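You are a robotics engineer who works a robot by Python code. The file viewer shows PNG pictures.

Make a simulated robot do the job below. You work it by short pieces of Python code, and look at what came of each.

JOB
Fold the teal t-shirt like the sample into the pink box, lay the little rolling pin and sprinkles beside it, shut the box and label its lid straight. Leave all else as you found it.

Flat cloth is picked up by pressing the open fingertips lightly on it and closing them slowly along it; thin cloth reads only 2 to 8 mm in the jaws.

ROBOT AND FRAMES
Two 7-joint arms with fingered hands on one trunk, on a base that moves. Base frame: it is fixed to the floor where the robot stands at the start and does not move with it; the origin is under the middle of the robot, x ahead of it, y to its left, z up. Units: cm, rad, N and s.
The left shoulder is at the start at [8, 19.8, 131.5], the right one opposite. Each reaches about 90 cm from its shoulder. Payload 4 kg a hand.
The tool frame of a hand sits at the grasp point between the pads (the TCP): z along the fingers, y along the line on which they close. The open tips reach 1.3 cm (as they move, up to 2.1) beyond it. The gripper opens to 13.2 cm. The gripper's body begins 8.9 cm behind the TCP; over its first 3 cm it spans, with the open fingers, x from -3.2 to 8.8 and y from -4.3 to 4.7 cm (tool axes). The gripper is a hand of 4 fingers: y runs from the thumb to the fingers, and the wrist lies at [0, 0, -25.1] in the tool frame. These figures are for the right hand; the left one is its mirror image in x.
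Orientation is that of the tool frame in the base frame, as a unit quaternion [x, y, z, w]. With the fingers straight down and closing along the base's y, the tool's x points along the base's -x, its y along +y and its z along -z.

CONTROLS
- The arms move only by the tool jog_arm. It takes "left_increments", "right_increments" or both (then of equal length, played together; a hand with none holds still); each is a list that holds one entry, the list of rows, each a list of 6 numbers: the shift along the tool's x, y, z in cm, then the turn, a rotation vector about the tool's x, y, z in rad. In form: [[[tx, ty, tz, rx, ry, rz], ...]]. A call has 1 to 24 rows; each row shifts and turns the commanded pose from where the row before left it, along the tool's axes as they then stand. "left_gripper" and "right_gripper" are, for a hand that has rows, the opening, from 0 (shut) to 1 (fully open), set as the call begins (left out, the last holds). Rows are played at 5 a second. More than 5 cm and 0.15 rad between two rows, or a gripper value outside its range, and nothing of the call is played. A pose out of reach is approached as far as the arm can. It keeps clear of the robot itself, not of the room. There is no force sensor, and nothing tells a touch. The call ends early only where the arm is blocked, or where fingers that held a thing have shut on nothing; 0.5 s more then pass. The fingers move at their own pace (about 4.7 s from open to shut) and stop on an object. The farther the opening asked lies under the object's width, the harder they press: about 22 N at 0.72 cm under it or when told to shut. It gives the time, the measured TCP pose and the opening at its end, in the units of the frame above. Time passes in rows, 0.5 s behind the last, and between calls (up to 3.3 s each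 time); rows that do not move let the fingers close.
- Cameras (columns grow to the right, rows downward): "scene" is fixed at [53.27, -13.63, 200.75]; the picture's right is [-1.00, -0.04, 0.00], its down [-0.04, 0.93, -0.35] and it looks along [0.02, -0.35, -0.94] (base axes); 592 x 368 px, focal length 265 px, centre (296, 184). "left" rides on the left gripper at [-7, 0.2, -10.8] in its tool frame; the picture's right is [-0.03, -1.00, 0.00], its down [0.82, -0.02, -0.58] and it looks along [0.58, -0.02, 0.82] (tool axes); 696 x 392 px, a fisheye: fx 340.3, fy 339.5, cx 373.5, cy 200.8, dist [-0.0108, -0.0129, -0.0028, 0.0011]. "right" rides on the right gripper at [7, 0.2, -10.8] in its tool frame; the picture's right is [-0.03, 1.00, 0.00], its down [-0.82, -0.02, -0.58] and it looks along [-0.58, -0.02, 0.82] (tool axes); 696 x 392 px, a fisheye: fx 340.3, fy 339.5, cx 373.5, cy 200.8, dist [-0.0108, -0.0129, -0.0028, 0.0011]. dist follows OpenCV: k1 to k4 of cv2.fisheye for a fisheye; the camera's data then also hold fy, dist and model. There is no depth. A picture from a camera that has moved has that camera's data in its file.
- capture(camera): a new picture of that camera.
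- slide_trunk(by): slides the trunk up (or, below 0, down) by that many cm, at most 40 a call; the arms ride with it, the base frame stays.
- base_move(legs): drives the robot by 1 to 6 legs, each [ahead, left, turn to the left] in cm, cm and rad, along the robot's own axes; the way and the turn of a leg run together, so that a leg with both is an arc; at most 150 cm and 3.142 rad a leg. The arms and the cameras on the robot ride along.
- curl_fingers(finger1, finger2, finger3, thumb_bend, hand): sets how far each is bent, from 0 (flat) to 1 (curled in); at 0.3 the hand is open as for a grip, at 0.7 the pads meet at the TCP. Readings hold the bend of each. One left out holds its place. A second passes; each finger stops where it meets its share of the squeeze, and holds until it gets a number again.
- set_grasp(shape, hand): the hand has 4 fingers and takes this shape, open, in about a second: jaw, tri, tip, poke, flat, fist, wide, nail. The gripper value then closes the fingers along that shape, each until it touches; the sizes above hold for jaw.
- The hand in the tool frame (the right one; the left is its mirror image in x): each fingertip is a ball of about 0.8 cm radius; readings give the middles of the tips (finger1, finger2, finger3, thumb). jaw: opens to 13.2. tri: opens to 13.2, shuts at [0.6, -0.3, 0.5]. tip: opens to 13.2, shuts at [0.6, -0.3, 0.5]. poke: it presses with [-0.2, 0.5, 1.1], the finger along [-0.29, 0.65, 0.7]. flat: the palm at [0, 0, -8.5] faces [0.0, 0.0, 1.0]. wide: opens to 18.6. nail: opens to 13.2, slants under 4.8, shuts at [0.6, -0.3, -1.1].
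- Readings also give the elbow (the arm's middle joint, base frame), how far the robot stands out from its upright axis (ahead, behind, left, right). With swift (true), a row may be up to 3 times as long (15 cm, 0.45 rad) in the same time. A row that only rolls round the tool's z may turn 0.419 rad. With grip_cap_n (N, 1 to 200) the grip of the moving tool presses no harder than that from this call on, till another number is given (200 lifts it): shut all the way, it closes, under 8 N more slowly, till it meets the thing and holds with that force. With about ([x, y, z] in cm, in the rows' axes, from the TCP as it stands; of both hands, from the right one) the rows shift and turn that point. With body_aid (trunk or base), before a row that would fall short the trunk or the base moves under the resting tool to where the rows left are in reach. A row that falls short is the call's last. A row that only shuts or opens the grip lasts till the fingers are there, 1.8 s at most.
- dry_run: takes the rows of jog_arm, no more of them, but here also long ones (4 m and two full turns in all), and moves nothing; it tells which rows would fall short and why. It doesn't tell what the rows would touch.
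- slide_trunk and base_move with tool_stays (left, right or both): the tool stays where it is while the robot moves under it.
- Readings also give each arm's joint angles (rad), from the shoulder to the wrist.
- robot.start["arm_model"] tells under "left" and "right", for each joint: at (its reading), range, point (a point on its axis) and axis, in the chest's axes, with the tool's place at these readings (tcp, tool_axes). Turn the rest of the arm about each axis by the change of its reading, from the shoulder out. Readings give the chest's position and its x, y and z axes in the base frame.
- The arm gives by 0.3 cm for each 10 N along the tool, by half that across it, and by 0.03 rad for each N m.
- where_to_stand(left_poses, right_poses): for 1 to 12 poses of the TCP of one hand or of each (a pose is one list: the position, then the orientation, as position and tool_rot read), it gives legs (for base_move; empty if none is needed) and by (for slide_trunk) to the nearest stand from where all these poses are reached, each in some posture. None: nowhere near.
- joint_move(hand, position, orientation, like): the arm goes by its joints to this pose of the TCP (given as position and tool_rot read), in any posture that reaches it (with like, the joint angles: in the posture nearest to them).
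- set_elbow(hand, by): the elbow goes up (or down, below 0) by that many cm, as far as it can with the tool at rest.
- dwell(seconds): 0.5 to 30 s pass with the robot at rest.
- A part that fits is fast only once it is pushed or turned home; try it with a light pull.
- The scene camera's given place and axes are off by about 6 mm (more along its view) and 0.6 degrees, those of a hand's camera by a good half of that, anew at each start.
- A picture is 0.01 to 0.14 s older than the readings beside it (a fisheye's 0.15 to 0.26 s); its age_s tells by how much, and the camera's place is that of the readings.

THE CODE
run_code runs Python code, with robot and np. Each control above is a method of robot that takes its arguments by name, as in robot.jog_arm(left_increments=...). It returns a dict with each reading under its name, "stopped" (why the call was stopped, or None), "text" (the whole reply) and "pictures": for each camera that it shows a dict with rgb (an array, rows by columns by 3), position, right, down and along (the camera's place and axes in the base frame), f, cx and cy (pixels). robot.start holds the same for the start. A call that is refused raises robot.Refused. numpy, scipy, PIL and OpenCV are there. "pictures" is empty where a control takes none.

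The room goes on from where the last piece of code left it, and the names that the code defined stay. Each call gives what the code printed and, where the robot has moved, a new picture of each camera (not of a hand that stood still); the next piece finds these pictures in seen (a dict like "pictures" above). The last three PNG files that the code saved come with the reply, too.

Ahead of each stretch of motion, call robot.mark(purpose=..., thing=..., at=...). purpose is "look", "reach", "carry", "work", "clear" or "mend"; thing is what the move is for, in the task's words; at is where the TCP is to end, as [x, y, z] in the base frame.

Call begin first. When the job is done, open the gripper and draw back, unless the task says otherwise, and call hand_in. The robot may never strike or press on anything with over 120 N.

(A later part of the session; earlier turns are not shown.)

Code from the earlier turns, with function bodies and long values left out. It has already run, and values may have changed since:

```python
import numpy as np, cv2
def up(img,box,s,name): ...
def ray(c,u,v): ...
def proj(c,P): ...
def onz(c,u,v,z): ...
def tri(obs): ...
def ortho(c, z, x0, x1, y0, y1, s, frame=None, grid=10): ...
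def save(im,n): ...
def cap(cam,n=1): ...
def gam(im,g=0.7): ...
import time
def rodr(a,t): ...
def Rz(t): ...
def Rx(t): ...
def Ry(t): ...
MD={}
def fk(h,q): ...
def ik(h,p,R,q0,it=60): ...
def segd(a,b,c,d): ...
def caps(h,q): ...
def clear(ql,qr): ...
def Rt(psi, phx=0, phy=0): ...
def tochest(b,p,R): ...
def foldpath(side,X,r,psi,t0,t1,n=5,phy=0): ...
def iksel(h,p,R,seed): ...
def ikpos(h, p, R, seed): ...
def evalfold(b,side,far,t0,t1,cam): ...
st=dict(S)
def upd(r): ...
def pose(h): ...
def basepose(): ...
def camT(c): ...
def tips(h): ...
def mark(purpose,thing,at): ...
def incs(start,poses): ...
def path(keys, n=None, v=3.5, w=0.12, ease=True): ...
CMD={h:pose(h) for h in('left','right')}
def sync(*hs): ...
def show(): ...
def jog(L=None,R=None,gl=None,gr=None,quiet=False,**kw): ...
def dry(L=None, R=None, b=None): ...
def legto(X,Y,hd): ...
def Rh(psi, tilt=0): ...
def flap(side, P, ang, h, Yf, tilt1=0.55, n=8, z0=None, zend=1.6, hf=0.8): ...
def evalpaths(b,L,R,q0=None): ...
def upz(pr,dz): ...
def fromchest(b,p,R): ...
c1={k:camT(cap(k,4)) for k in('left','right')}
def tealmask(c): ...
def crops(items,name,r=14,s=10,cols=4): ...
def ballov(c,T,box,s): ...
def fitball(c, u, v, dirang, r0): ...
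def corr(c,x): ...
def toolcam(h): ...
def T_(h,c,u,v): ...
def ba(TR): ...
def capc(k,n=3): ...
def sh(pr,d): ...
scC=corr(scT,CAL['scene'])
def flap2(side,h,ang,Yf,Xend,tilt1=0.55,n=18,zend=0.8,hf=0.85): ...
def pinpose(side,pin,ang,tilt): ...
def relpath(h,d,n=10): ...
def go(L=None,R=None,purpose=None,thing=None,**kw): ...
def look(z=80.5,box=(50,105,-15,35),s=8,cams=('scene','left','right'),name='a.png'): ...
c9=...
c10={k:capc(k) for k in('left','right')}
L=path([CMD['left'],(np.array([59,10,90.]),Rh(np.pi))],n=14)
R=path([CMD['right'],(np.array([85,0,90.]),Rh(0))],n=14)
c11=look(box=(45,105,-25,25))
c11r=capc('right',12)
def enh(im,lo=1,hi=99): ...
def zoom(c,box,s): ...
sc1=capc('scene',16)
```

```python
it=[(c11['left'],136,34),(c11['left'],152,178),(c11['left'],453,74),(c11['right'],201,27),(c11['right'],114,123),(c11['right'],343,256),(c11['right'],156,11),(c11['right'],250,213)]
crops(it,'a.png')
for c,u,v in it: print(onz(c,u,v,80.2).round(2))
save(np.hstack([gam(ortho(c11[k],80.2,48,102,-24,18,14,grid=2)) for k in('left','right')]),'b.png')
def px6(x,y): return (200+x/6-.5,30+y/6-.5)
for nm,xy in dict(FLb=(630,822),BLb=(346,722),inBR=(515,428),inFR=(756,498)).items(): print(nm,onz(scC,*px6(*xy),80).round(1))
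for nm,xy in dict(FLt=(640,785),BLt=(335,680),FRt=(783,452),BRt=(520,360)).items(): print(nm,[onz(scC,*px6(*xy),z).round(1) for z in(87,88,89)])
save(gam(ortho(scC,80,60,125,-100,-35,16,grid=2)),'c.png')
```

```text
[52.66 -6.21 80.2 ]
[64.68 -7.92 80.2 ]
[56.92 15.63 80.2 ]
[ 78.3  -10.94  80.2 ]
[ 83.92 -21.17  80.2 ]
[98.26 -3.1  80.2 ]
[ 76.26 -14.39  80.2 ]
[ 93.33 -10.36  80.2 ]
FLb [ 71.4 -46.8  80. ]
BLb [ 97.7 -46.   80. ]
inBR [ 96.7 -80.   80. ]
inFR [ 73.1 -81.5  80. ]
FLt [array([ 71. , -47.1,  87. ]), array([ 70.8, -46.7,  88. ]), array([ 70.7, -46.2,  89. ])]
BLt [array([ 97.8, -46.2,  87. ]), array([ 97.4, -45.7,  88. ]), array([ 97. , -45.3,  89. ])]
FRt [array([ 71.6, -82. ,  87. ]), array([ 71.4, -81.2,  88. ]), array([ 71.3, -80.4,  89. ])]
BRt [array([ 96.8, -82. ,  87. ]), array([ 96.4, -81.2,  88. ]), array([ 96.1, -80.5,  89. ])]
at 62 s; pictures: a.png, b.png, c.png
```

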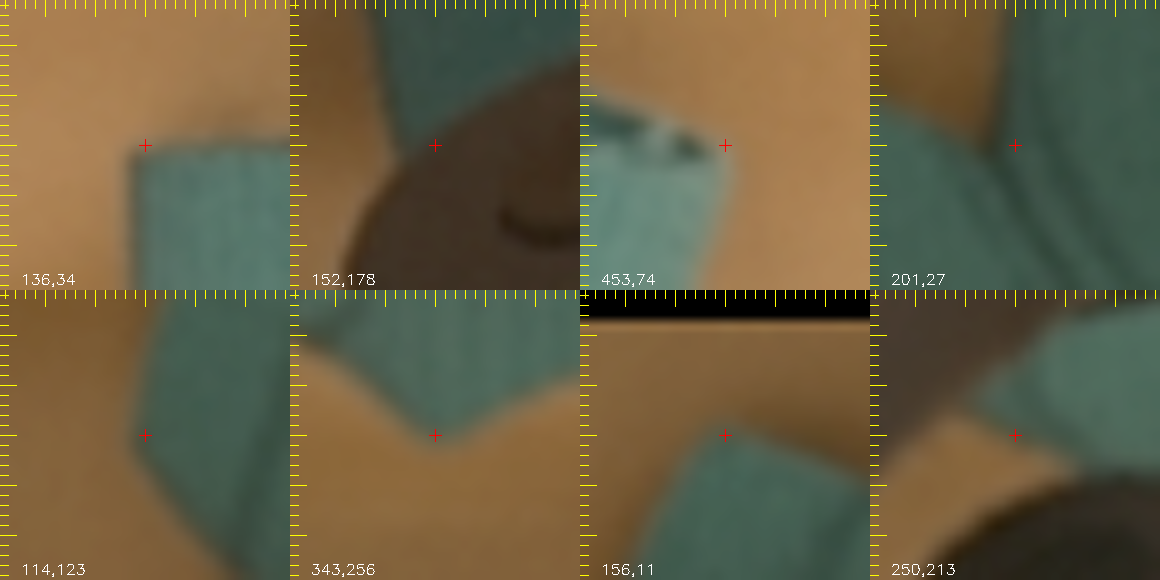

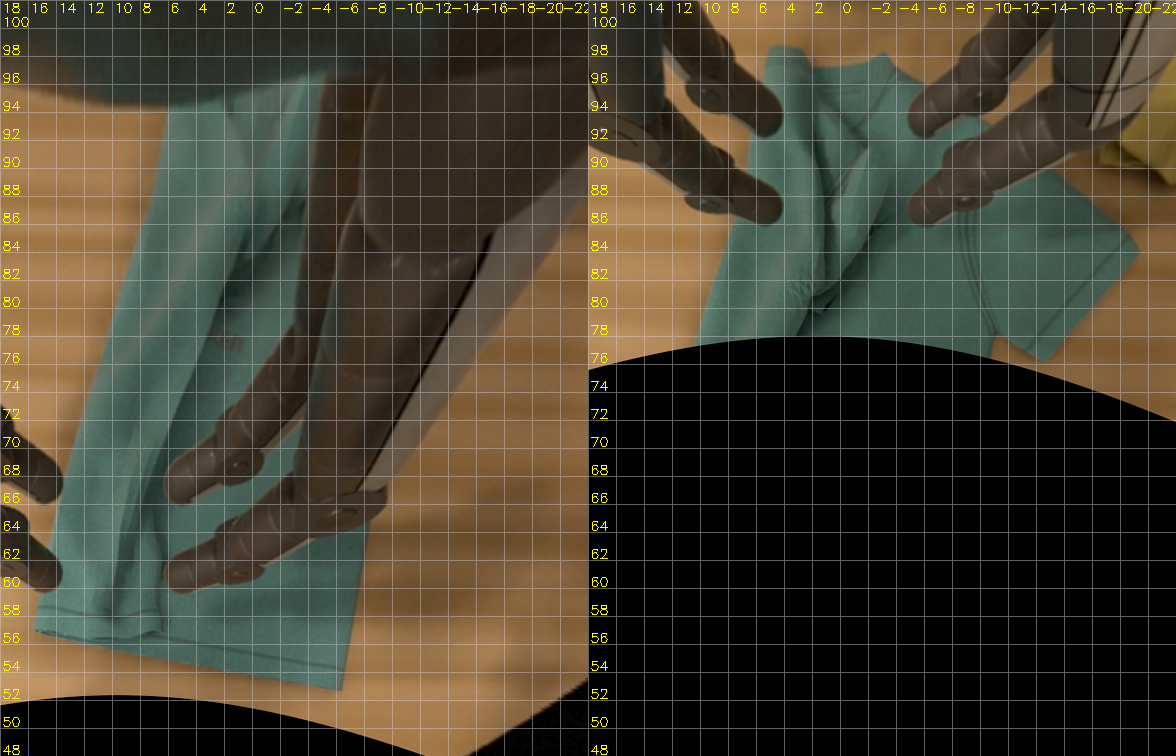

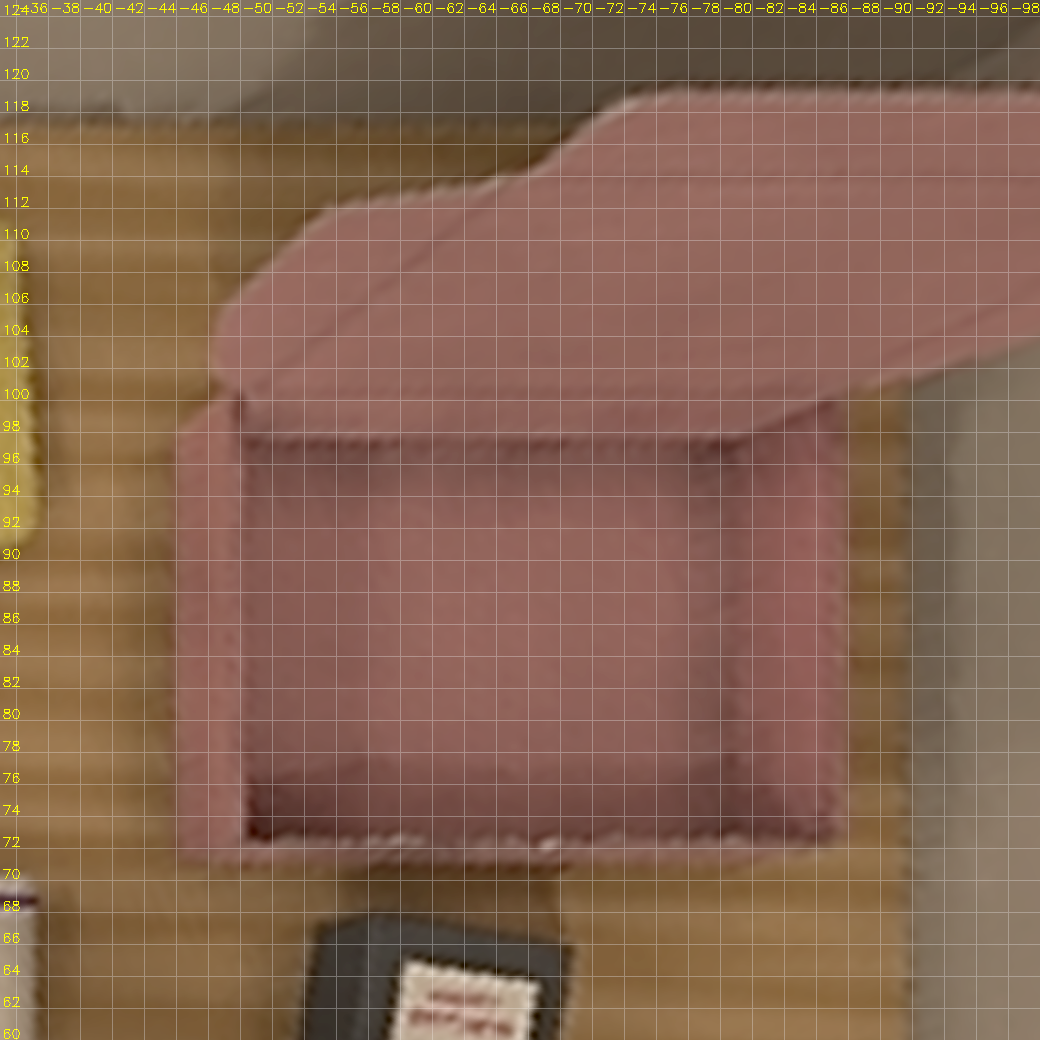

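```python
def two(M,al,tau,d):
    e=np.array([np.cos(al),np.sin(al),0]);out=[]
    for h,sg,ps in(('left',-1,np.pi),('right',1,0)):
        R=Rz(al)@Rx(tau)@Rh(ps);out.append((np.array(M,float)+sg*d/2*e-R[:,2]*0.5,R))
    return out
def nvec(al): return np.array([-np.sin(al),np.cos(al),0])
PL=np.array([57.1,0.46,80.7]);PR=np.array([93.46,-5.61,80.7]);M0=(PL+PR)/2;al0=np.arctan2(*(PR-PL)[1::-1]);d0=np.linalg.norm(PR-PL)
print(M0,al0,d0)
def seq(C,al,tau):
    n=nvec(al);C=np.array([*C,0.]);Z=np.array([0,0,1.])
    K=[(M0,al0,0),(M0+nvec(al0)*7+Z*10,al0*.8+al*.2,tau*.3),(C-9*n+Z*104,al*.7+al0*.3,tau*.7),(C-10*n+Z*117.5,al,tau),(C-n+Z*105,al,tau*.8),(C+7*n+Z*97,al,tau*.7),(C-n+Z*89,al,.6),(C-8*n+Z*83,al,.55)]
    T=[two(*k,d0) for k in K];return [t[0] for t in T],[t[1] for t in T]
b=(*basepose()[:3],142.5)
for C,al,tau in [((75,18),-0.4,1.0),((75,18),-0.4,1.3),((77,20),-0.5,1.1),((76,18),-0.2,1.1),((78,18),-0.6,1.2)]:
    L,R=seq(C,al,tau);print(C,al,tau,evalpaths(b,L,R)[:3]);dry(L,R,b)
```

```text
[75.28  -2.575 80.7  ] -0.16541625980131908 36.863186243188466
(75, 18) -0.4 1.0 (np.float64(0.12), np.float64(4.94), np.float64(4.5))
right hand would fall short: row 3, 4, 5, 6, 7, 8 (row 3: joint 5 at its end (1 is at the shoulder); short by 4.3 cm and 0.122 rad; another posture of the arm reaches the last pose; with body_aid the robot looks for a place from which the rows are in reach)
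(75, 18) -0.4 1.3 (np.float64(0.01), np.float64(8.94), np.float64(3.1))
right hand would fall short: row 3, 4, 5, 6, 7, 8 (row 3: joint 5 at its end (1 is at the shoulder); short by 12.0 cm and 0.454 rad; another posture of the arm reaches the last pose; with body_aid the robot looks for a place from which the rows are in reach)
(77, 20) -0.5 1.1 (np.float64(0.01), np.float64(4.92), np.float64(4.6))
right hand would fall short: row 3, 4, 5, 6, 7, 8 (row 3: joint 3, 5 at its end (1 is at the shoulder); short by 7.2 cm and 0.244 rad; another posture of the arm reaches the last pose; with body_aid the robot looks for a place from which the rows are in reach)
(76, 18) -0.2 1.1 (np.float64(3.56), np.float64(5.64), np.float64(1.9))
left hand would fall short: row 4, 5 (row 4: joint 3, 6 at its end (1 is at the shoulder); short by 8.8 cm and 0.209 rad; another posture of the arm reaches the last pose; with body_aid the robot looks for a place from which the rows are in reach)
right hand would fall short: row 3, 4, 5, 6, 7, 8 (row 3: joint 5 at its end (1 is at the shoulder); short by 7.8 cm and 0.244 rad; another posture of the arm reaches the last pose; with body_aid the robot looks for a place from which the rows are in reach)
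(78, 18) -0.6 1.2 (np.float64(0.02), np.float64(6.78), np.float64(4.5))
right hand would fall short: row 3, 4, 5, 6, 7, 8 (row 3: joint 5 at its end (1 is at the shoulder); short by 10.2 cm and 0.384 rad; another posture of the arm reaches the last pose; with body_aid the robot looks for a place from which the rows are in reach)
at 62 s; pictures: scene
```

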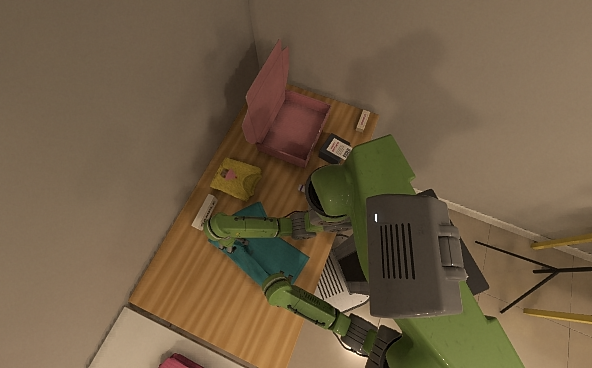

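```python
def evalq(b,L,R,q0=None):
    q=dict(q0 or {h:np.array(st[h+'_joint angles']) for h in('left','right')});E=0;C=99;mg=9;B=99
    for l,r in zip(L,R):
        for h,x in(('left',l),('right',r)):
            q[h],e=ik(h,*tochest(b,*x),q[h],40);E=max(E,e)
            if E>.3: return E,-9,-9,-9,q
            mg=min(mg,2.862-abs(q[h][4]),2.862-abs(q[h][5]),3.0-abs(q[h][6]))
            pts=fk(h,q[h])[2]
            for p in (pts[2],pts[3],pts[5]):
                B=min(B,np.hypot(max(p[0]+3,0),max(abs(p[1])-14,0)))
        C=min(C,clear(q['left'],q['right']))
    return E,C,mg,B,q
res=[];t=time.time()
for bb in [basepose()[:3],(28,-7.5,.75),(28,-15,.9),(30,-22,1.0),(24,-12,.75),(30,-15,.7)]:
  for C in [(74,12),(75,19),(80,19)]:
    for al in (-0.4,-0.65,-0.9):
      for tau in (0.55,0.75,0.95):
        L,R=seq(C,al,tau);o=evalq((*bb,142.5),L,R)
        if o[0]<.3: res.append((round(o[2],2),round(o[1],1),round(o[3],1),np.round(bb,2).tolist(),C,al,tau))
res.sort(reverse=True)
for r in res[:30]:print(r)
print(time.time()-t)
```

```text
(np.float64(0.04), np.float64(10.2), np.float64(7.6), [30.0, -15.0, 0.7], (75, 19), -0.9, 0.75)
(np.float64(0.03), np.float64(10.8), np.float64(10.4), [30.0, -22.0, 1.0], (80, 19), -0.9, 0.75)
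(np.float64(0.03), np.float64(10.8), np.float64(8.3), [30.0, -22.0, 1.0], (80, 19), -0.9, 0.95)
(np.float64(0.03), np.float64(10.8), np.float64(8.0), [30.0, -22.0, 1.0], (80, 19), -0.9, 0.55)
(np.float64(0.03), np.float64(10.8), np.float64(7.6), [30.0, -22.0, 1.0], (75, 19), -0.9, 0.75)
(np.float64(0.03), np.float64(10.8), np.float64(5.5), [30.0, -22.0, 1.0], (75, 19), -0.9, 0.55)
(np.float64(0.03), np.float64(10.8), np.float64(4.7), [30.0, -22.0, 1.0], (75, 19), -0.9, 0.95)
(np.float64(0.03), np.float64(10.2), np.float64(6.9), [30.0, -15.0, 0.7], (75, 19), -0.9, 0.55)
(np.float64(0.03), np.float64(10.2), np.float64(6.3), [30.0, -15.0, 0.7], (75, 19), -0.9, 0.95)
6.475031614303589
at 62 s; pictures: none, as the robot has not moved
```

```python
RNG0={h:MD[h]['rng'].copy() for h in MD}
def setmargin(m):
    for h in MD:
        MD[h]['rng']=RNG0[h].copy();MD[h]['rng'][4:,0]+=m;MD[h]['rng'][4:,1]-=m
setmargin(0.07)
rs=np.random.RandomState(0);res=[];t=time.time()
while time.time()-t<50:
    bb=(rs.uniform(15,34),rs.uniform(-32,-5),rs.uniform(.3,1.1));C=(rs.uniform(72,84),rs.uniform(10,20));al=rs.uniform(-1.3,-.5);tau=rs.uniform(.3,.9)
    L,R=seq(C,al,tau);o=evalq((*bb,142.5),L,R)
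    if o[0]<.3: res.append((round(o[3],1),round(o[1],1),np.round(bb,2).tolist(),np.round(C,1).tolist(),round(al,2),round(tau,2)))
res.sort(reverse=True)
for r in res[:30]:print(r)
print(len(res))
```

```text
0
at 62 s; pictures: none, as the robot has not moved
```

```python
def wristsol(h,q14,R,br):
    # solve joints 5,6 for the tool direction, given the first four joints
    q=np.r_[q14,0,0,0];_,R0,pts,axs=fk(h,q);a5,a6=axs[4],axs[5];z0=R0[:,2];z=R[:,2]
    c=a5@z;k1=(a5@a6)*(a6@z0);k2=a5@z0-k1;k3=a5@np.cross(a6,z0);m=np.hypot(k2,k3)
    if abs(c-k1)>m: return None
    q6=np.arctan2(k3,k2)+br*np.arccos((c-k1)/m);z1=rodr(a6,q6)@z0
    u=z1-a5*(a5@z1);v=z-a5*(a5@z);q5=np.arctan2(a5@np.cross(u,v),u@v)
    q[4]=q5;q[5]=(q6+np.pi)%(2*np.pi)-np.pi
    R1=fk(h,q)[1];a7=fk(h,q)[3][6];q[6]=np.arctan2(a7@np.cross(R1[:,0],R[:,0]),R1[:,0]@R[:,0]);return q
h='right'
q=np.array(st['right_joint angles']);p,R,pts,axs=fk(h,q)
print(wristsol(h,q[:4],R,1),wristsol(h,q[:4],R,-1),q)
# allowed tool directions relative to the forearm (+ posture)
f=-axs[4];lft=np.cross([0,0,1],f);lft/=np.linalg.norm(lft);dn=np.cross(lft,f)
for beta in (20,40,60,75,90,105,115):
    row=[]
    for az in range(-60,91,15):
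        b_,a_=np.radians([beta,az]);z=f*np.cos(b_)+np.sin(b_)*(np.cos(a_)*dn+np.sin(a_)*lft)
        x=np.cross(z,lft);x/=np.linalg.norm(x);s=wristsol(h,q[:4],np.array([x,np.cross(z,x),z]).T,1)
        row.append('%5.2f'%s[4] if s is not None else '  -  ')
    print(beta,' '.join(row),round(s[5],2) if s is not None else None)
print(dn)
```

```text
[ 0.267      -0.284       0.761       1.595       1.83568866  2.87636481
  0.75367044] [ 0.267      -0.284       0.761       1.595       1.31460774 -2.87655055
  0.23257151] [ 0.267 -0.284  0.761  1.595  1.836  2.876  0.754]
20   -     -     -     -     -     -     -     -     -     -     -   None
40   -     -     -     -     -     -     -     -     -     -     -   None
60   -     -     -     -     -     -     -     -     -     -     -   None
75 -2.95  3.08  2.81  2.55  2.29  2.03  1.77  1.50  1.24  0.98  0.72 2.32
90 -2.71 -2.97  3.05  2.79  2.53  2.26  2.00  1.74  1.48  1.22  0.96 1.91
105 -2.55 -2.81 -3.08  2.94  2.68  2.42  2.16  1.90  1.64  1.37  1.11 1.56
115 -2.47 -2.73 -2.99  3.03  2.77  2.50  2.24  1.98  1.72  1.46  1.19 1.34
[ 0.46491596 -0.12700952 -0.87622606]
at 62 s; pictures: none, as the robot has not moved
```

```python
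def one(h,M,al,tau,d):
    return two(M,al,tau,d)[0 if h=='left' else 1]
def seq2(C,al):
    n=nvec(al);C=np.array([*C,0.]);Z=np.array([0,0,1.])
    return [(M0,al0,[0]),(M0+nvec(al0)*7+Z*10,al0*.8+al*.2,[0,.15]),(C-9*n+Z*104,al*.7+al0*.3,[.2,0,.4]),(C-10*n+Z*117.5,al,[.4,.2,.6,.8,0]),(C-n+Z*105,al,[.3,.15,.5]),(C+7*n+Z*97,al,[.3,.15,.5]),(C-n+Z*89,al,[.3,.15]),(C-8*n+Z*83,al,[.3,.15])]
def eval2(b,K):
    q={h:np.array(st[h+'_joint angles']) for h in('left','right')};T=[];B=99;Cl=99
    for M,al,taus in K:
        for tau in taus:
            qq={};ok=True
            for h in q:
                qq[h],e=ik(h,*tochest(b,*one(h,M,al,tau,d0)),q[h],30)
                if e>.3: ok=False;break
            if ok:break
        if not ok: return None,len(T)
        q=qq;T.append(tau);Cl=min(Cl,clear(q['left'],q['right']))
        for h in q:
            pts=fk(h,q[h])[2]
            for p in (pts[2],pts[3],pts[5]): B=min(B,np.hypot(max(p[0]+3,0),max(abs(p[1])-14,0)))
    return T,B,Cl
res=[];t=time.time();fails=np.zeros(9)
while time.time()-t<50:
    bb=(rs.uniform(15,35),rs.uniform(-32,-5),rs.uniform(.3,1.1),rs.choice([136,142.5]));C=(rs.uniform(72,84),rs.uniform(10,20));al=rs.uniform(-1.3,-.4)
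    o=eval2(bb,seq2(C,al))
    if o[0] is not None: res.append((round(o[1],1),round(o[2],1),np.round(bb,2).tolist(),np.round(C,1).tolist(),round(al,2),o[0]))
    else: fails[o[1]]+=1
res.sort(reverse=True)
for r in res[:25]:print(r)
print(len(res),fails)
```

```text
(np.float64(14.0), np.float64(10.2), [18.51, -22.31, 1.08, 136.0], [76.2, 12.5], -0.46, [0, 0, 0.2, 0.4, 0.3, 0.3, 0.3, 0.15])
(np.float64(13.9), np.float64(5.1), [18.08, -14.29, 1.03, 136.0], [79.5, 10.4], -0.53, [0, 0, 0.2, 0.4, 0.3, 0.3, 0.3, 0.15])
(np.float64(13.7), np.float64(7.5), [18.71, -17.06, 0.97, 136.0], [78.2, 14.5], -0.54, [0, 0, 0.2, 0.4, 0.3, 0.3, 0.3, 0.15])
(np.float64(13.5), np.float64(4.2), [18.13, -12.86, 1.03, 136.0], [77.2, 16.6], -0.54, [0, 0, 0.2, 0.4, 0.3, 0.3, 0.3, 0.3])
(np.float64(13.2), np.float64(13.1), [24.42, -28.25, 0.96, 136.0], [81.3, 12.4], -0.62, [0, 0, 0.2, 0.4, 0.3, 0.3, 0.3, 0.3])
(np.float64(13.2), np.float64(8.5), [21.95, -20.14, 0.94, 136.0], [81.1, 13.0], -0.65, [0, 0, 0.2, 0.4, 0.3, 0.3, 0.3, 0.3])
(np.float64(13.1), np.float64(10.2), [24.36, -25.19, 1.03, 136.0], [80.0, 10.1], -0.49, [0, 0, 0.2, 0.4, 0.3, 0.3, 0.3, 0.3])
(np.float64(13.1), np.float64(4.8), [18.54, -12.75, 0.97, 136.0], [76.5, 18.6], -0.52, [0, 0, 0.2, 0.4, 0.3, 0.3, 0.3, 0.3])
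(np.float64(13.0), np.float64(8.8), [18.65, -6.66, 0.66, 136.0], [83.3, 18.8], -0.95, [0, 0, 0.2, 0.4, 0.3, 0.3, 0.3, 0.3])
(np.float64(12.7), np.float64(6.9), [24.22, -19.14, 1.0, 136.0], [79.8, 14.8], -0.42, [0, 0, 0.2, 0.4, 0.3, 0.3, 0.3, 0.15])
(np.float64(12.7), np.float64(6.7), [18.6, -13.61, 0.9, 136.0], [78.6, 16.7], -0.73, [0, 0, 0.2, 0.4, 0.3, 0.3, 0.3, 0.3])
(np.float64(12.7), np.float64(5.5), [24.23, -16.72, 1.0, 136.0], [79.5, 19.3], -0.46, [0, 0, 0.2, 0.4, 0.3, 0.3, 0.3, 0.3])
(np.float64(12.7), np.float64(0.2), [21.64, -7.0, 0.97, 136.0], [82.7, 11.1], -0.58, [0, 0, 0.2, 0.4, 0.3, 0.3, 0.3, 0.15])
(np.float64(12.5), np.float64(12.2), [22.3, -28.26, 1.06, 136.0], [79.6, 11.1], -0.69, [0, 0, 0.2, 0.4, 0.3, 0.5, 0.3, 0.3])
(np.float64(12.5), np.float64(11.9), [24.1, -24.18, 0.86, 136.0], [78.2, 19.4], -0.77, [0, 0, 0.2, 0.4, 0.3, 0.3, 0.3, 0.3])
(np.float64(12.5), np.float64(10.3), [24.53, -22.74, 0.9, 136.0], [79.2, 19.0], -0.74, [0, 0, 0.2, 0.4, 0.3, 0.3, 0.3, 0.3])
(np.float64(12.4), np.float64(10.0), [23.66, -20.65, 0.83, 136.0], [80.8, 19.5], -0.71, [0, 0, 0.2, 0.4, 0.3, 0.3, 0.3, 0.3])
(np.float64(12.4), np.float64(8.1), [28.06, -19.6, 1.08, 142.5], [80.2, 19.6], -0.48, [0, 0, 0.2, 0.4, 0.3, 0.3, 0.15, 0.15])
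(np.float64(12.4), np.float64(3.9), [21.35, -5.43, 0.98, 142.5], [80.4, 13.2], -0.54, [0, 0, 0.2, 0.4, 0.3, 0.3, 0.15, 0.15])
(np.float64(12.4), np.float64(2.3), [19.05, -10.27, 1.02, 136.0], [76.7, 10.4], -0.47, [0, 0, 0.2, 0.4, 0.3, 0.3, 0.3, 0.15])
(np.float64(12.3), np.float64(11.9), [23.82, -22.78, 0.8, 136.0], [79.9, 16.5], -0.73, [0, 0, 0.2, 0.4, 0.3, 0.3, 0.3, 0.3])
(np.float64(12.3), np.float64(8.2), [21.02, -13.28, 1.0, 142.5], [76.9, 17.3], -0.53, [0, 0, 0.2, 0.4, 0.3, 0.3, 0.15, 0.15])
(np.float64(12.3), np.float64(4.8), [23.32, -12.32, 0.84, 136.0], [81.6, 11.3], -0.47, [0, 0, 0.2, 0.6, 0.3, 0.3, 0.3, 0.15])
(np.float64(12.3), np.float64(4.7), [22.03, -6.61, 0.96, 142.5], [78.5, 18.1], -0.48, [0, 0, 0.2, 0.4, 0.3, 0.3, 0.15, 0.15])
(np.float64(12.3), np.float64(3.3), [26.14, -12.27, 0.97, 136.0], [82.3, 18.0], -0.4, [0, 0, 0.2, 0.4, 0.3, 0.3, 0.3, 0.15])
452 [593.   0.  13.  35.   3.  95.   1.  16.   0.]
at 62 s; pictures: none, as the robot has not moved
```

```python
def seq3(C,al):
    K=seq2(C,al);taus=[0,0,.2,.45,.3,.3,.3,.2]
    T=[two(k[0],k[1],t,d0) for k,t in zip(K,taus)];return [t[0] for t in T],[t[1] for t in T]
for b,C,al in [((25,-19,.95,133.1),(78,16),-.5),((25,-19,.95,136),(78,16),-.5),((23,-19,.95,133.1),(77,16),-.5),((23,-19,.95,136),(77,16),-.5),((23,-19,.95,139),(77,16),-.5)]:
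    L,R=seq3(C,al);print(b,C,al,np.round(evalq(b,L,R)[:4],2))
    L=path(L,n=22);R=path(R,n=22);dry([upz(L[0],6)]+L,[upz(R[0],6)]+R,b)
```

```text
(25, -19, 0.95, 133.1) (78, 16) -0.5 [ 1.28 -9.   -9.   -9.  ]
left hand would fall short: row 11 (row 11: joint 3, 6 at its end (1 is at the shoulder); short by 1.8 cm and 0.035 rad; another posture of the arm reaches the last pose; with body_aid the robot looks for a place from which the rows are in reach)
(25, -19, 0.95, 136) (78, 16) -0.5 [ 0.02  7.49  0.11 11.81]
every row is in reach
(23, -19, 0.95, 133.1) (77, 16) -0.5 [ 0.59 -9.   -9.   -9.  ]
every row is in reach
(23, -19, 0.95, 136) (77, 16) -0.5 [ 0.02  7.45  0.1  11.99]
every row is in reach
(23, -19, 0.95, 139) (77, 16) -0.5 [ 0.02  8.77  0.1  11.9 ]
every row is in reach
at 62 s; pictures: scene
```

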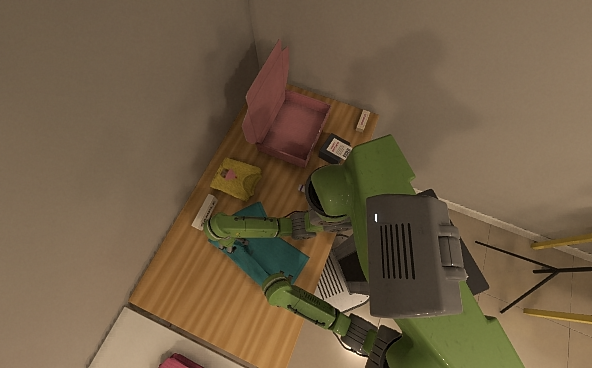

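```python
setmargin(0)
mark('mend','teal t-shirt',pose('right')[0])
r=upd(robot.base_move(legs=[legto(23.5,-19,0.95)],tool_stays='both'));sync();show()
r=upd(robot.slide_trunk(by=136.2-st['chest position'][2]));sync();show()
l,r_=two(M0+[0,0,4.5],al0,0,d0)
L=path([CMD['left'],l],n=9);R=path([CMD['right'],r_],n=9)
r=go(L,R,'reach','teal t-shirt',gl=4/13.2,gr=4/13.2)
c12={k:capc(k) for k in('left','right')}
def ovtips(c,h,z=80.2):
    im=gam(c['rgb']).copy();im=cv2.resize(im,None,fx=1.7,fy=1.7,interpolation=cv2.INTER_CUBIC)
    for t in tips(h):
        th=np.linspace(0,6.283,24);uv=(proj(c,np.stack([t[0]+.8*np.cos(th),t[1]+.8*np.sin(th),z+0*th],-1))+.5)*1.7
        for p in uv: cv2.circle(im,(int(p[0]),int(p[1])),1,(255,0,0),-1)
    return im
save(np.vstack([ovtips(c12[h],h) for h in('left','right')]),'a.png')
```

```text
left [58.85  9.86 89.99] err [0. 0. 0.] [0. 0. 0.] open 4.0 q [-0.72  0.14  0.79  0.94  2.23  2.4   0.43]
right [84.86 -0.21 89.94] err [0. 0. 0.] [0. 0. 0.] open 4.9 q [0.43 0.28 0.38 1.34 2.05 2.64 1.  ]
t 65.6 base [ 23.61 -19.4    0.96 133.13] stopped None
left [58.83  9.78 93.  ] err [0. 0. 0.] [0. 0. 0.] open 4.0 q [-0.73  0.14  0.8   0.94  2.23  2.4   0.43]
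right [84.88 -0.22 92.98] err [0. 0. 0.] [0. 0. 0.] open 4.9 q [0.43 0.28 0.39 1.33 2.05 2.64 1.  ]
t 66.7 base [ 23.61 -19.39   0.96 136.12] stopped None
every row is in reach
left [57.11  0.46 85.78] err [0.01 0.   0.08] [-0.004  0.002 -0.   ] open 4.0 q [-0.91  0.05  0.65  1.05  2.38  2.19  0.59]
right [93.34 -5.63 85.82] err [-0.12 -0.02  0.12] [ 0.004 -0.002 -0.002] open 4.06 q [0.6  0.56 0.07 1.09 2.42 2.11 1.38]
t 69.5 base [ 23.61 -19.39   0.96 136.12] stopped None
at 70 s; pictures: scene, right, left, a.png
```

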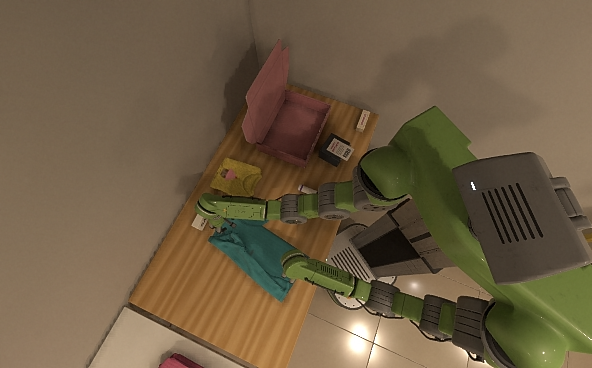

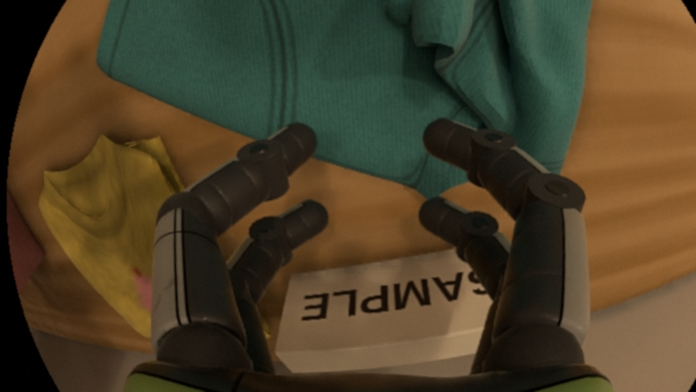

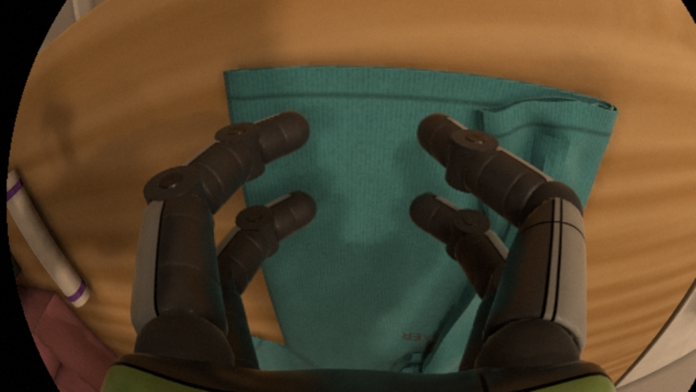

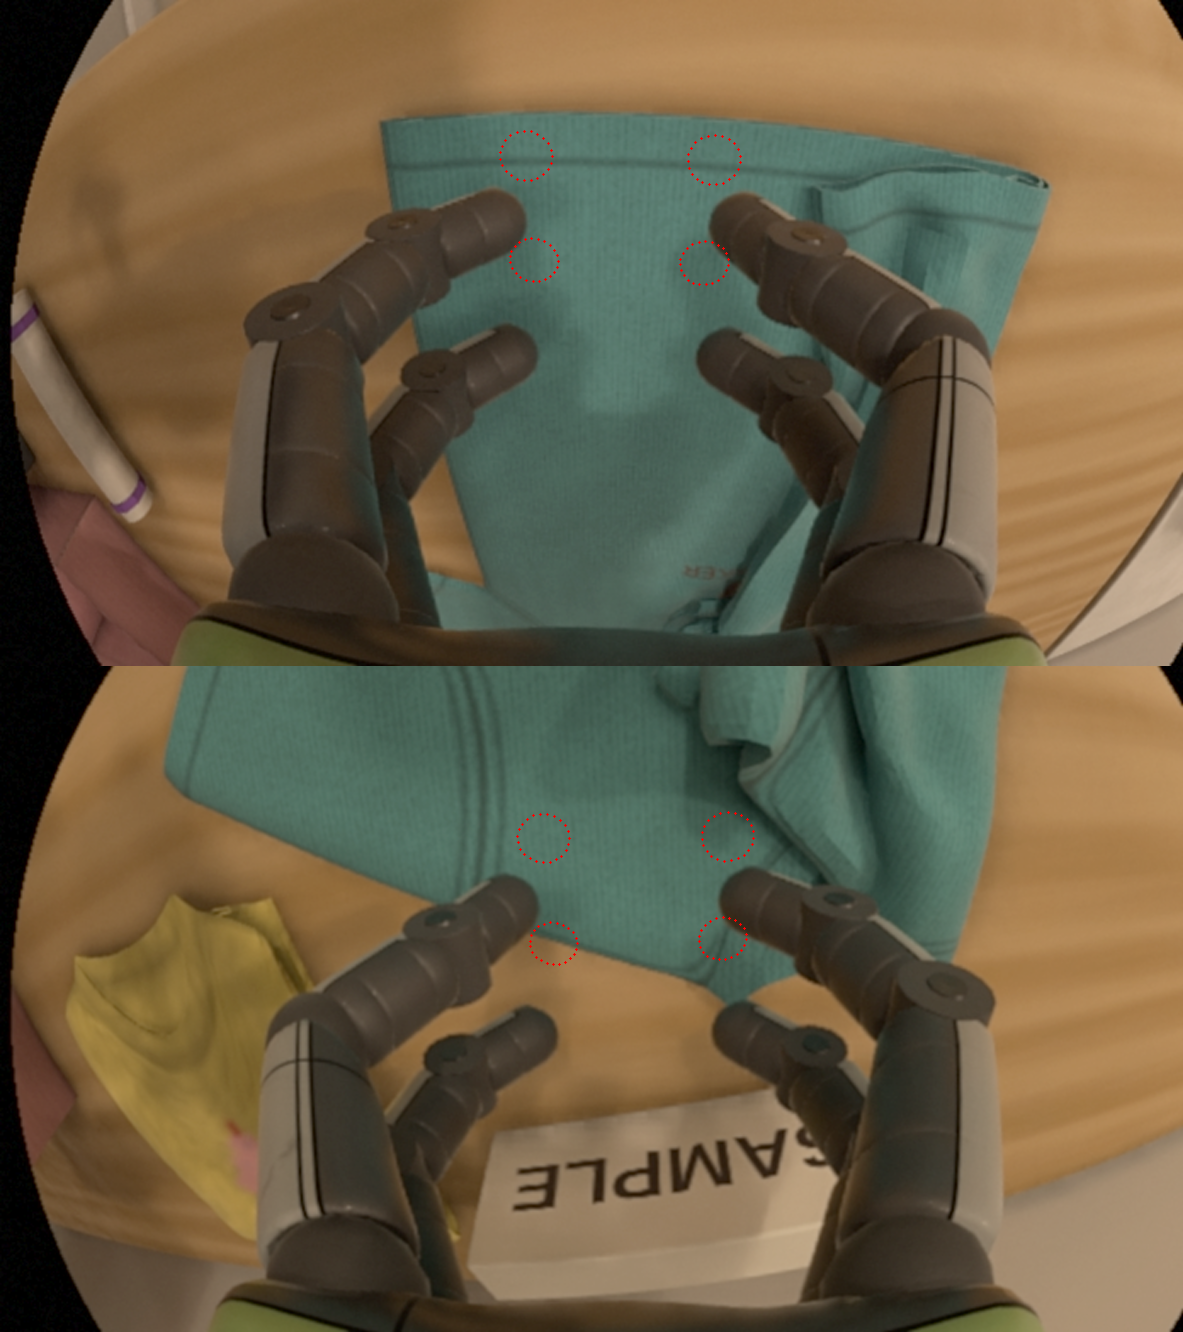

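```python
hc=onz(c12['left'],380/1.7-.5,121/1.7-.5,80.2);hs=onz(c12['left'],486/1.7-.5,585/1.7-.5,80.2);print(hc,hs,onz(c12['right'],167/1.7,(775-666)/1.7,80.2))
e0=(hs-hc)/np.linalg.norm(hs-hc);n0=np.cross([0,0,1],e0)
print('left pinch v,n',(PL-hc)@e0,(PL-hc)@n0,'right',(PR-hc)@e0,(PR-hc)@n0)
PL=hc+3.1*e0+7.55*n0;PR=PR-0.3*e0;PL[2]=PR[2]=80.7
M0=(PL+PR)/2;al0=np.arctan2(*(PR-PL)[1::-1]);d0=np.linalg.norm(PR-PL);print(PL,PR,al0,d0)
l,r_=two(M0,al0,0,d0)
r=go(path([CMD['left'],l],n=6),path([CMD['right'],r_],n=6),'reach','teal t-shirt')
if r and all(0.1<pose(h)[0][2]-81.2<0.6 for h in('left','right')):
    mark('work','teal t-shirt',r_[0])
    jog([l]*9,[r_]*9,gl=0,gr=0)
    print(st['left_fingertips'],st['right_fingertips'])
```

```text
[52.69241572 -6.40529807 80.2       ] [ 77.9192854  -10.69117795  80.2       ] [ 84.07037769 -21.32751038  80.2       ]
left pinch v,n 3.1954271142720727 7.506554625520131 right 40.058461502749395 7.612364237268217
[57.01319778  0.51881504 80.7       ] [93.16423804 -5.55975198 80.7       ] -0.1665853746315293 36.65851455046492
every row is in reach
left [57.07  0.49 81.57] err [ 0.06 -0.03  0.37] [-0.004 -0.     0.001] open 4.03 q [-0.91  0.1   0.53  1.02  2.48  2.02  0.68]
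right [93.12 -5.53 81.55] err [-0.05  0.03  0.35] [ 0.006 -0.003 -0.001] open 4.06 q [ 0.6   0.6  -0.01  0.99  2.53  1.91  1.49]
t 71.1 base [ 23.61 -19.39   0.96 136.14] stopped None
left [57.13  0.5  81.64] err [ 0.12 -0.02  0.44] [-0.006 -0.003  0.001] open 0.0 q [-0.91  0.1   0.53  1.02  2.48  2.02  0.68]
right [93.14 -5.52 81.6 ] err [-0.03  0.04  0.4 ] [ 0.007 -0.005 -0.001] open 0.0 q [ 0.6   0.6  -0.01  0.99  2.53  1.91  1.48]
t 75.6 base [ 23.61 -19.39   0.96 136.12] stopped None
[[-1.76, 0.99, 0.64], [1.82, 0.63, 0.68], [1.84, -0.91, 0.55], [-1.82, -0.55, 0.45]] [[1.81, 0.91, 0.49], [-1.8, 0.88, 0.61], [-1.76, -0.69, 0.65], [1.87, -0.64, 0.56]]
at 76 s; pictures: scene, right, left
```

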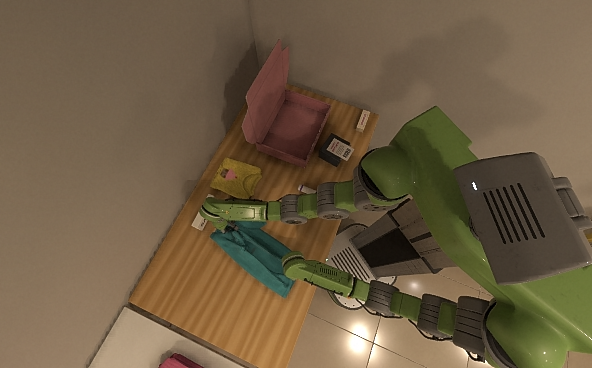

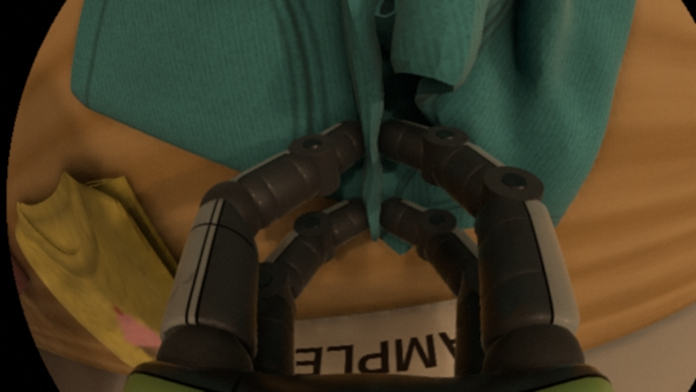

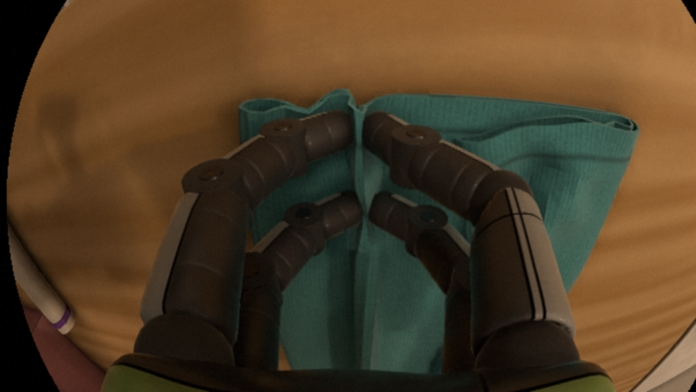

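```python
def twopath(keys,n,d):
    # keys: (M,al,tau); rigid two-hand path
    kk=[(np.array(M,float),Rz(al)@Rx(tau)) for M,al,tau in keys];L=[];R=[]
    for M,Q in path(kk,n=n):
        al=np.arctan2(Q[1,0],Q[0,0]);tau=np.arctan2(Q[2,1],Q[2,2]);l,r=two(M,al,tau,d);L.append(l);R.append(r)
    return L,R
CC=np.array([77,16,0.]);AL=-0.5;NV=nvec(AL);Z=np.array([0,0,1.]);DD=d0+0.2
TOP=CC-10*NV+Z*117.5
L,R=twopath([(M0,al0,0),(M0+nvec(al0)*5+Z*9,al0*.8+AL*.2,0.03),(CC-10*NV+Z*104,AL*.75+al0*.25,.2),(TOP,AL,.45)],24,DD)
r=go(L,R,'mend','teal t-shirt')
print(st['left_fingertips'],st['right_fingertips'])
c13={k:capc(k) for k in('left','right','scene')}
up(gam(c13['scene']['rgb']),(130,170,350,368),5,'a.png')
```

```text
every row is in reach
left [ 55.88  15.89 118.04] err [-0.05  0.02  0.09] [-0.003  0.001  0.005] open 0.0 q [-0.76 -0.09  1.58  0.88  1.57  2.75 -0.55]
right [ 88.23  -1.82 118.09] err [-0.04 -0.02  0.14] [-0.003  0.003  0.003] open 0.0 q [0.64 0.06 1.35 1.02 2.17 2.88 1.29]
t 81.8 base [ 23.61 -19.39   0.96 136.12] stopped None
[[-1.76, 0.99, 0.64], [1.82, 0.63, 0.68], [1.84, -0.91, 0.55], [-1.94, -0.56, 0.46]] [[1.81, 0.91, 0.49], [-1.8, 0.88, 0.61], [-1.76, -0.69, 0.65], [1.75, -0.72, 0.49]]
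at 82 s; pictures: scene, right, left, a.png
```

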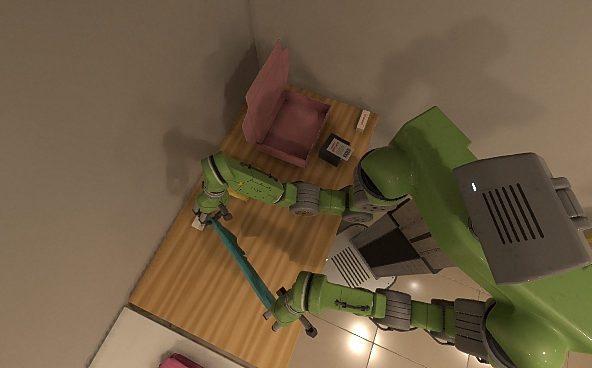

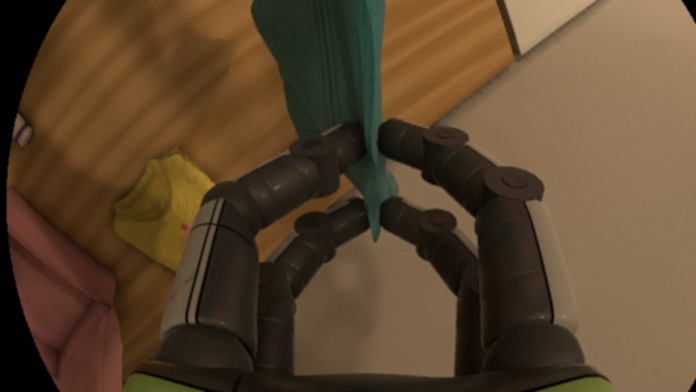

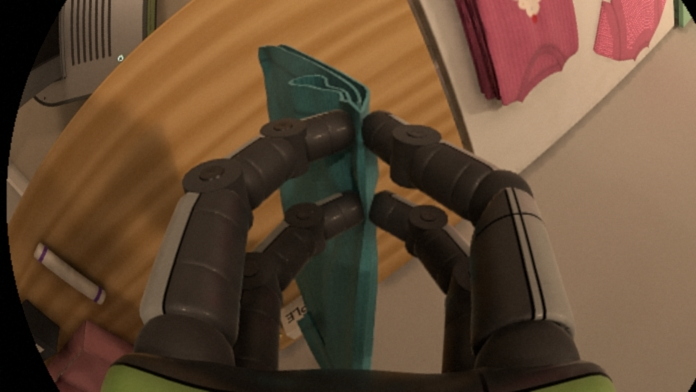

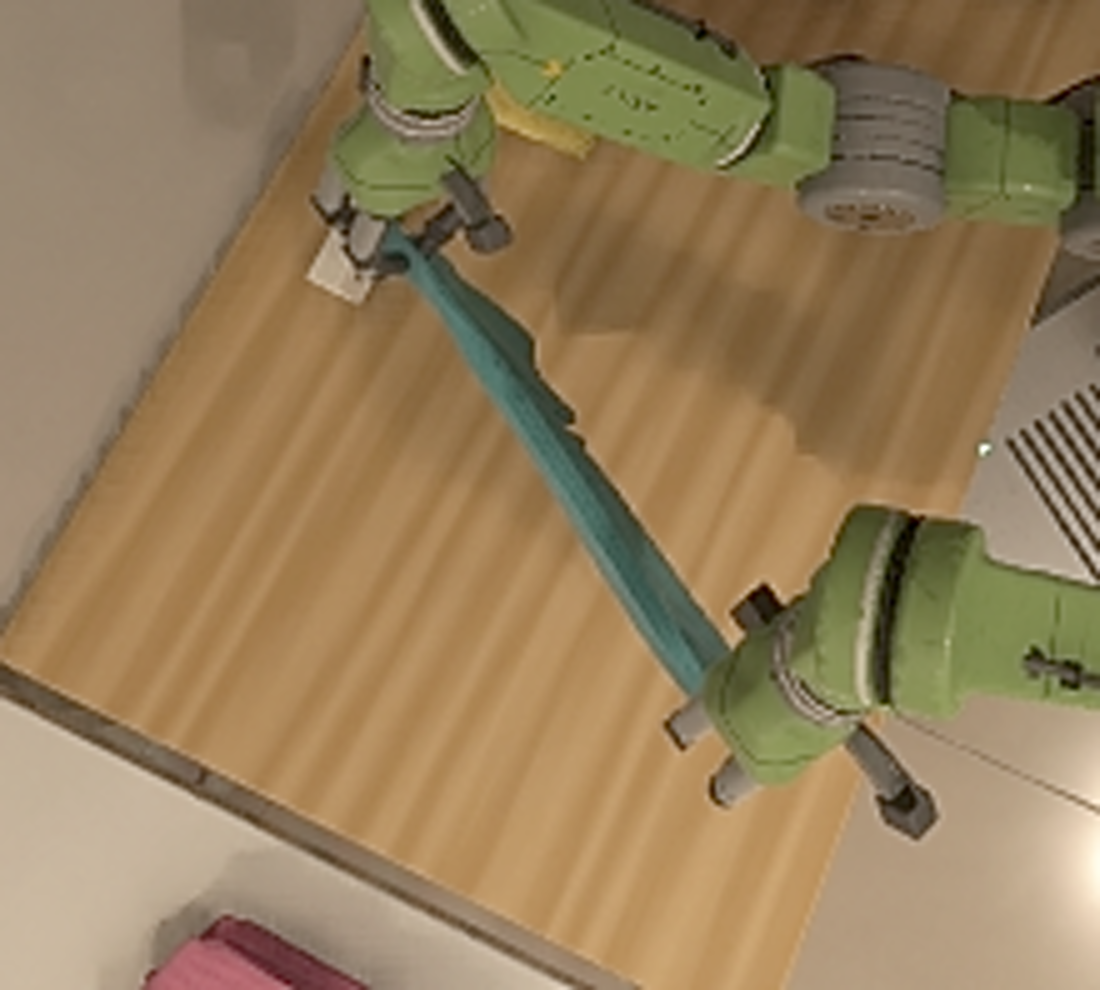

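```python
save(np.hstack([zoom(c13['left'],(245,30,395,150),5),zoom(c13['left'],(270,260,390,380),5)]),'a.png')
def plane(c,O,ex,ez,u0,u1,v0,v1,s,grid=5):
    U,V=np.meshgrid(np.arange(u0,u1,1/s),np.arange(v1,v0,-1/s))
    uv=proj(c,O+U[...,None]*ex+V[...,None]*ez).astype(np.float32)
    im=np.ascontiguousarray(gam(cv2.remap(c['rgb'],uv[...,0],uv[...,1],cv2.INTER_CUBIC),.6));ov=im.copy()
    for x in range(int(np.ceil(u0/grid))*grid,int(u1)+1,grid):
        k=int((x-u0)*s);cv2.line(ov,(k,0),(k,9999),(255,255,255),1)
        for I in(im,ov):cv2.putText(I,str(x),(k+2,12),0,.45,(255,255,0),1)
    for y in range(int(np.ceil(v0/grid))*grid,int(v1)+1,grid):
        k=int((v1-y)*s);cv2.line(ov,(0,k),(9999,k),(255,255,255),1)
        for I in(im,ov):cv2.putText(I,str(y),(2,k-2),0,.45,(255,255,0),1)
    return cv2.addWeighted(im,.75,ov,.25,0)
EV=np.array([np.cos(AL),np.sin(AL),0]);O=CC-9.3*NV
save(np.hstack([plane(c13[k],O,EV,Z,-28,28,78,122,10) for k in('left','right')]),'b.png')
for u,v in[(262,47),(283,45),(290,80),(299,320)]:
    o,d=ray(c13['left'],u,v);t=((O-o)@NV)/(d@NV);P=o+t*d;print((P-O)@EV,P[2])
```

```text
-19.343060321481275 87.5631712389613
-21.158482801557135 100.25329501219687
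-18.55672988174673 102.28181092657044
38.75884953455631 82.70959317629894
at 82 s; pictures: a.png, b.png
```

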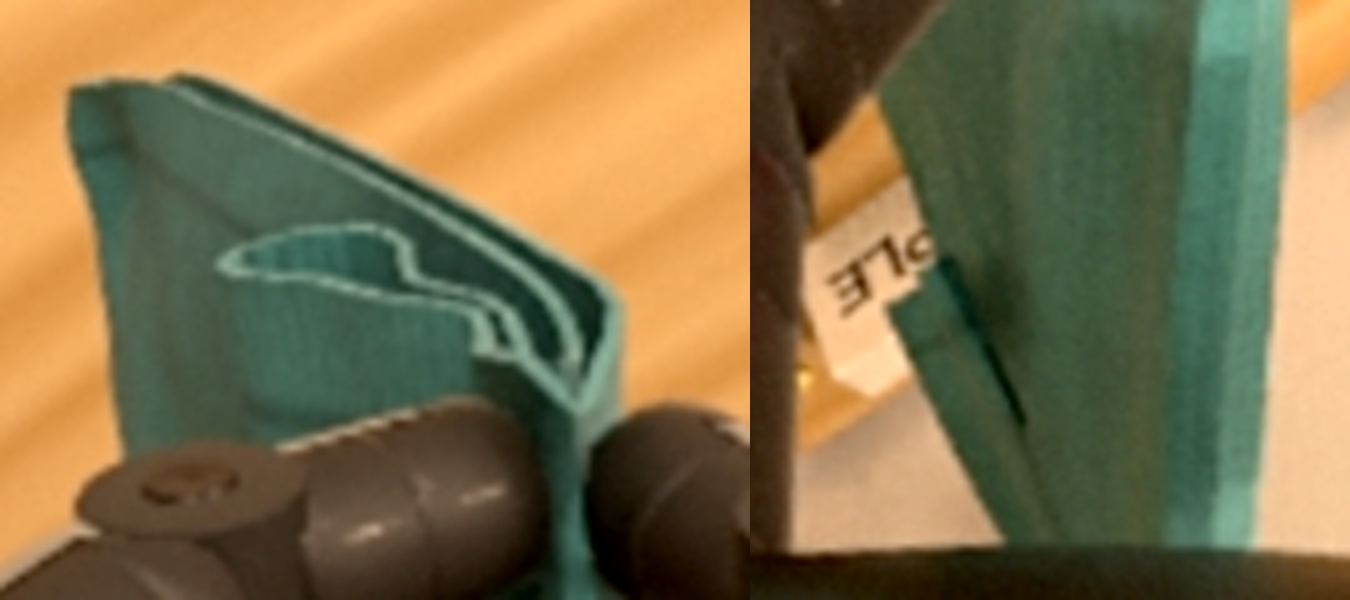

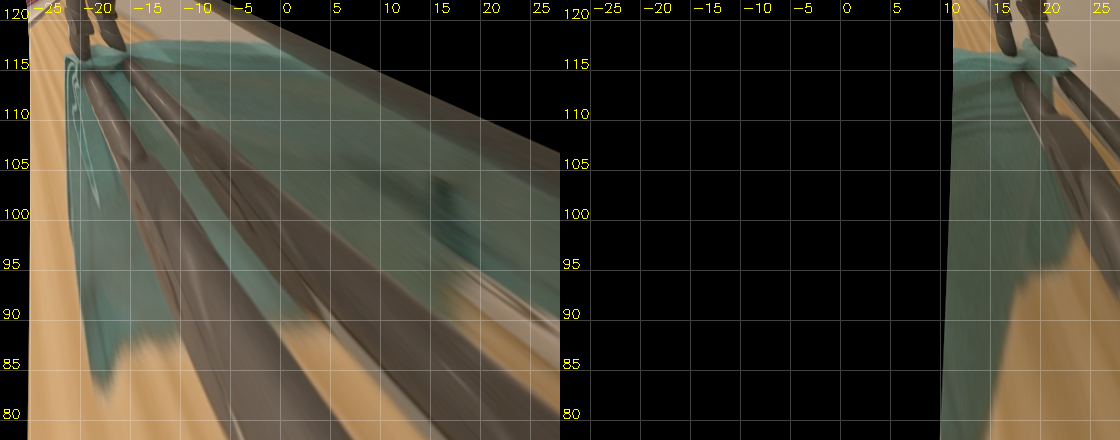

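```python
L,R=twopath([(TOP,AL,.45),(CC-9.2*NV+Z*114,AL,.4),(CC-1.2*NV+Z*106,AL,.33),(CC+8.2*NV+Z*96.8,AL,.3)],20,DD)
r=go(L,R,'work','teal t-shirt')
c14={k:capc(k) for k in('left','right','scene')}
def stripview(c,z=80.4,s=11): return plane(c,CC+Z*z,-NV,EV,-16,18,-28,28,s)
save(np.hstack([stripview(c14[k]) for k in('scene','left','right')]),'a.png')
```

```text
every row is in reach
left [64.63 31.95 97.33] err [-0.06  0.05  0.05] [-0.001  0.     0.004] open 0.0 q [-0.46  0.56  0.55  0.72  2.36  1.92 -0.07]
right [97.03 14.22 97.43] err [-0.01 -0.01  0.15] [ 0.001 -0.002  0.006] open 0.0 q [0.38 0.73 0.39 0.66 2.71 1.82 2.08]
t 86.4 base [ 23.61 -19.39   0.96 135.73] stopped None
at 87 s; pictures: scene, right, left, a.png
```

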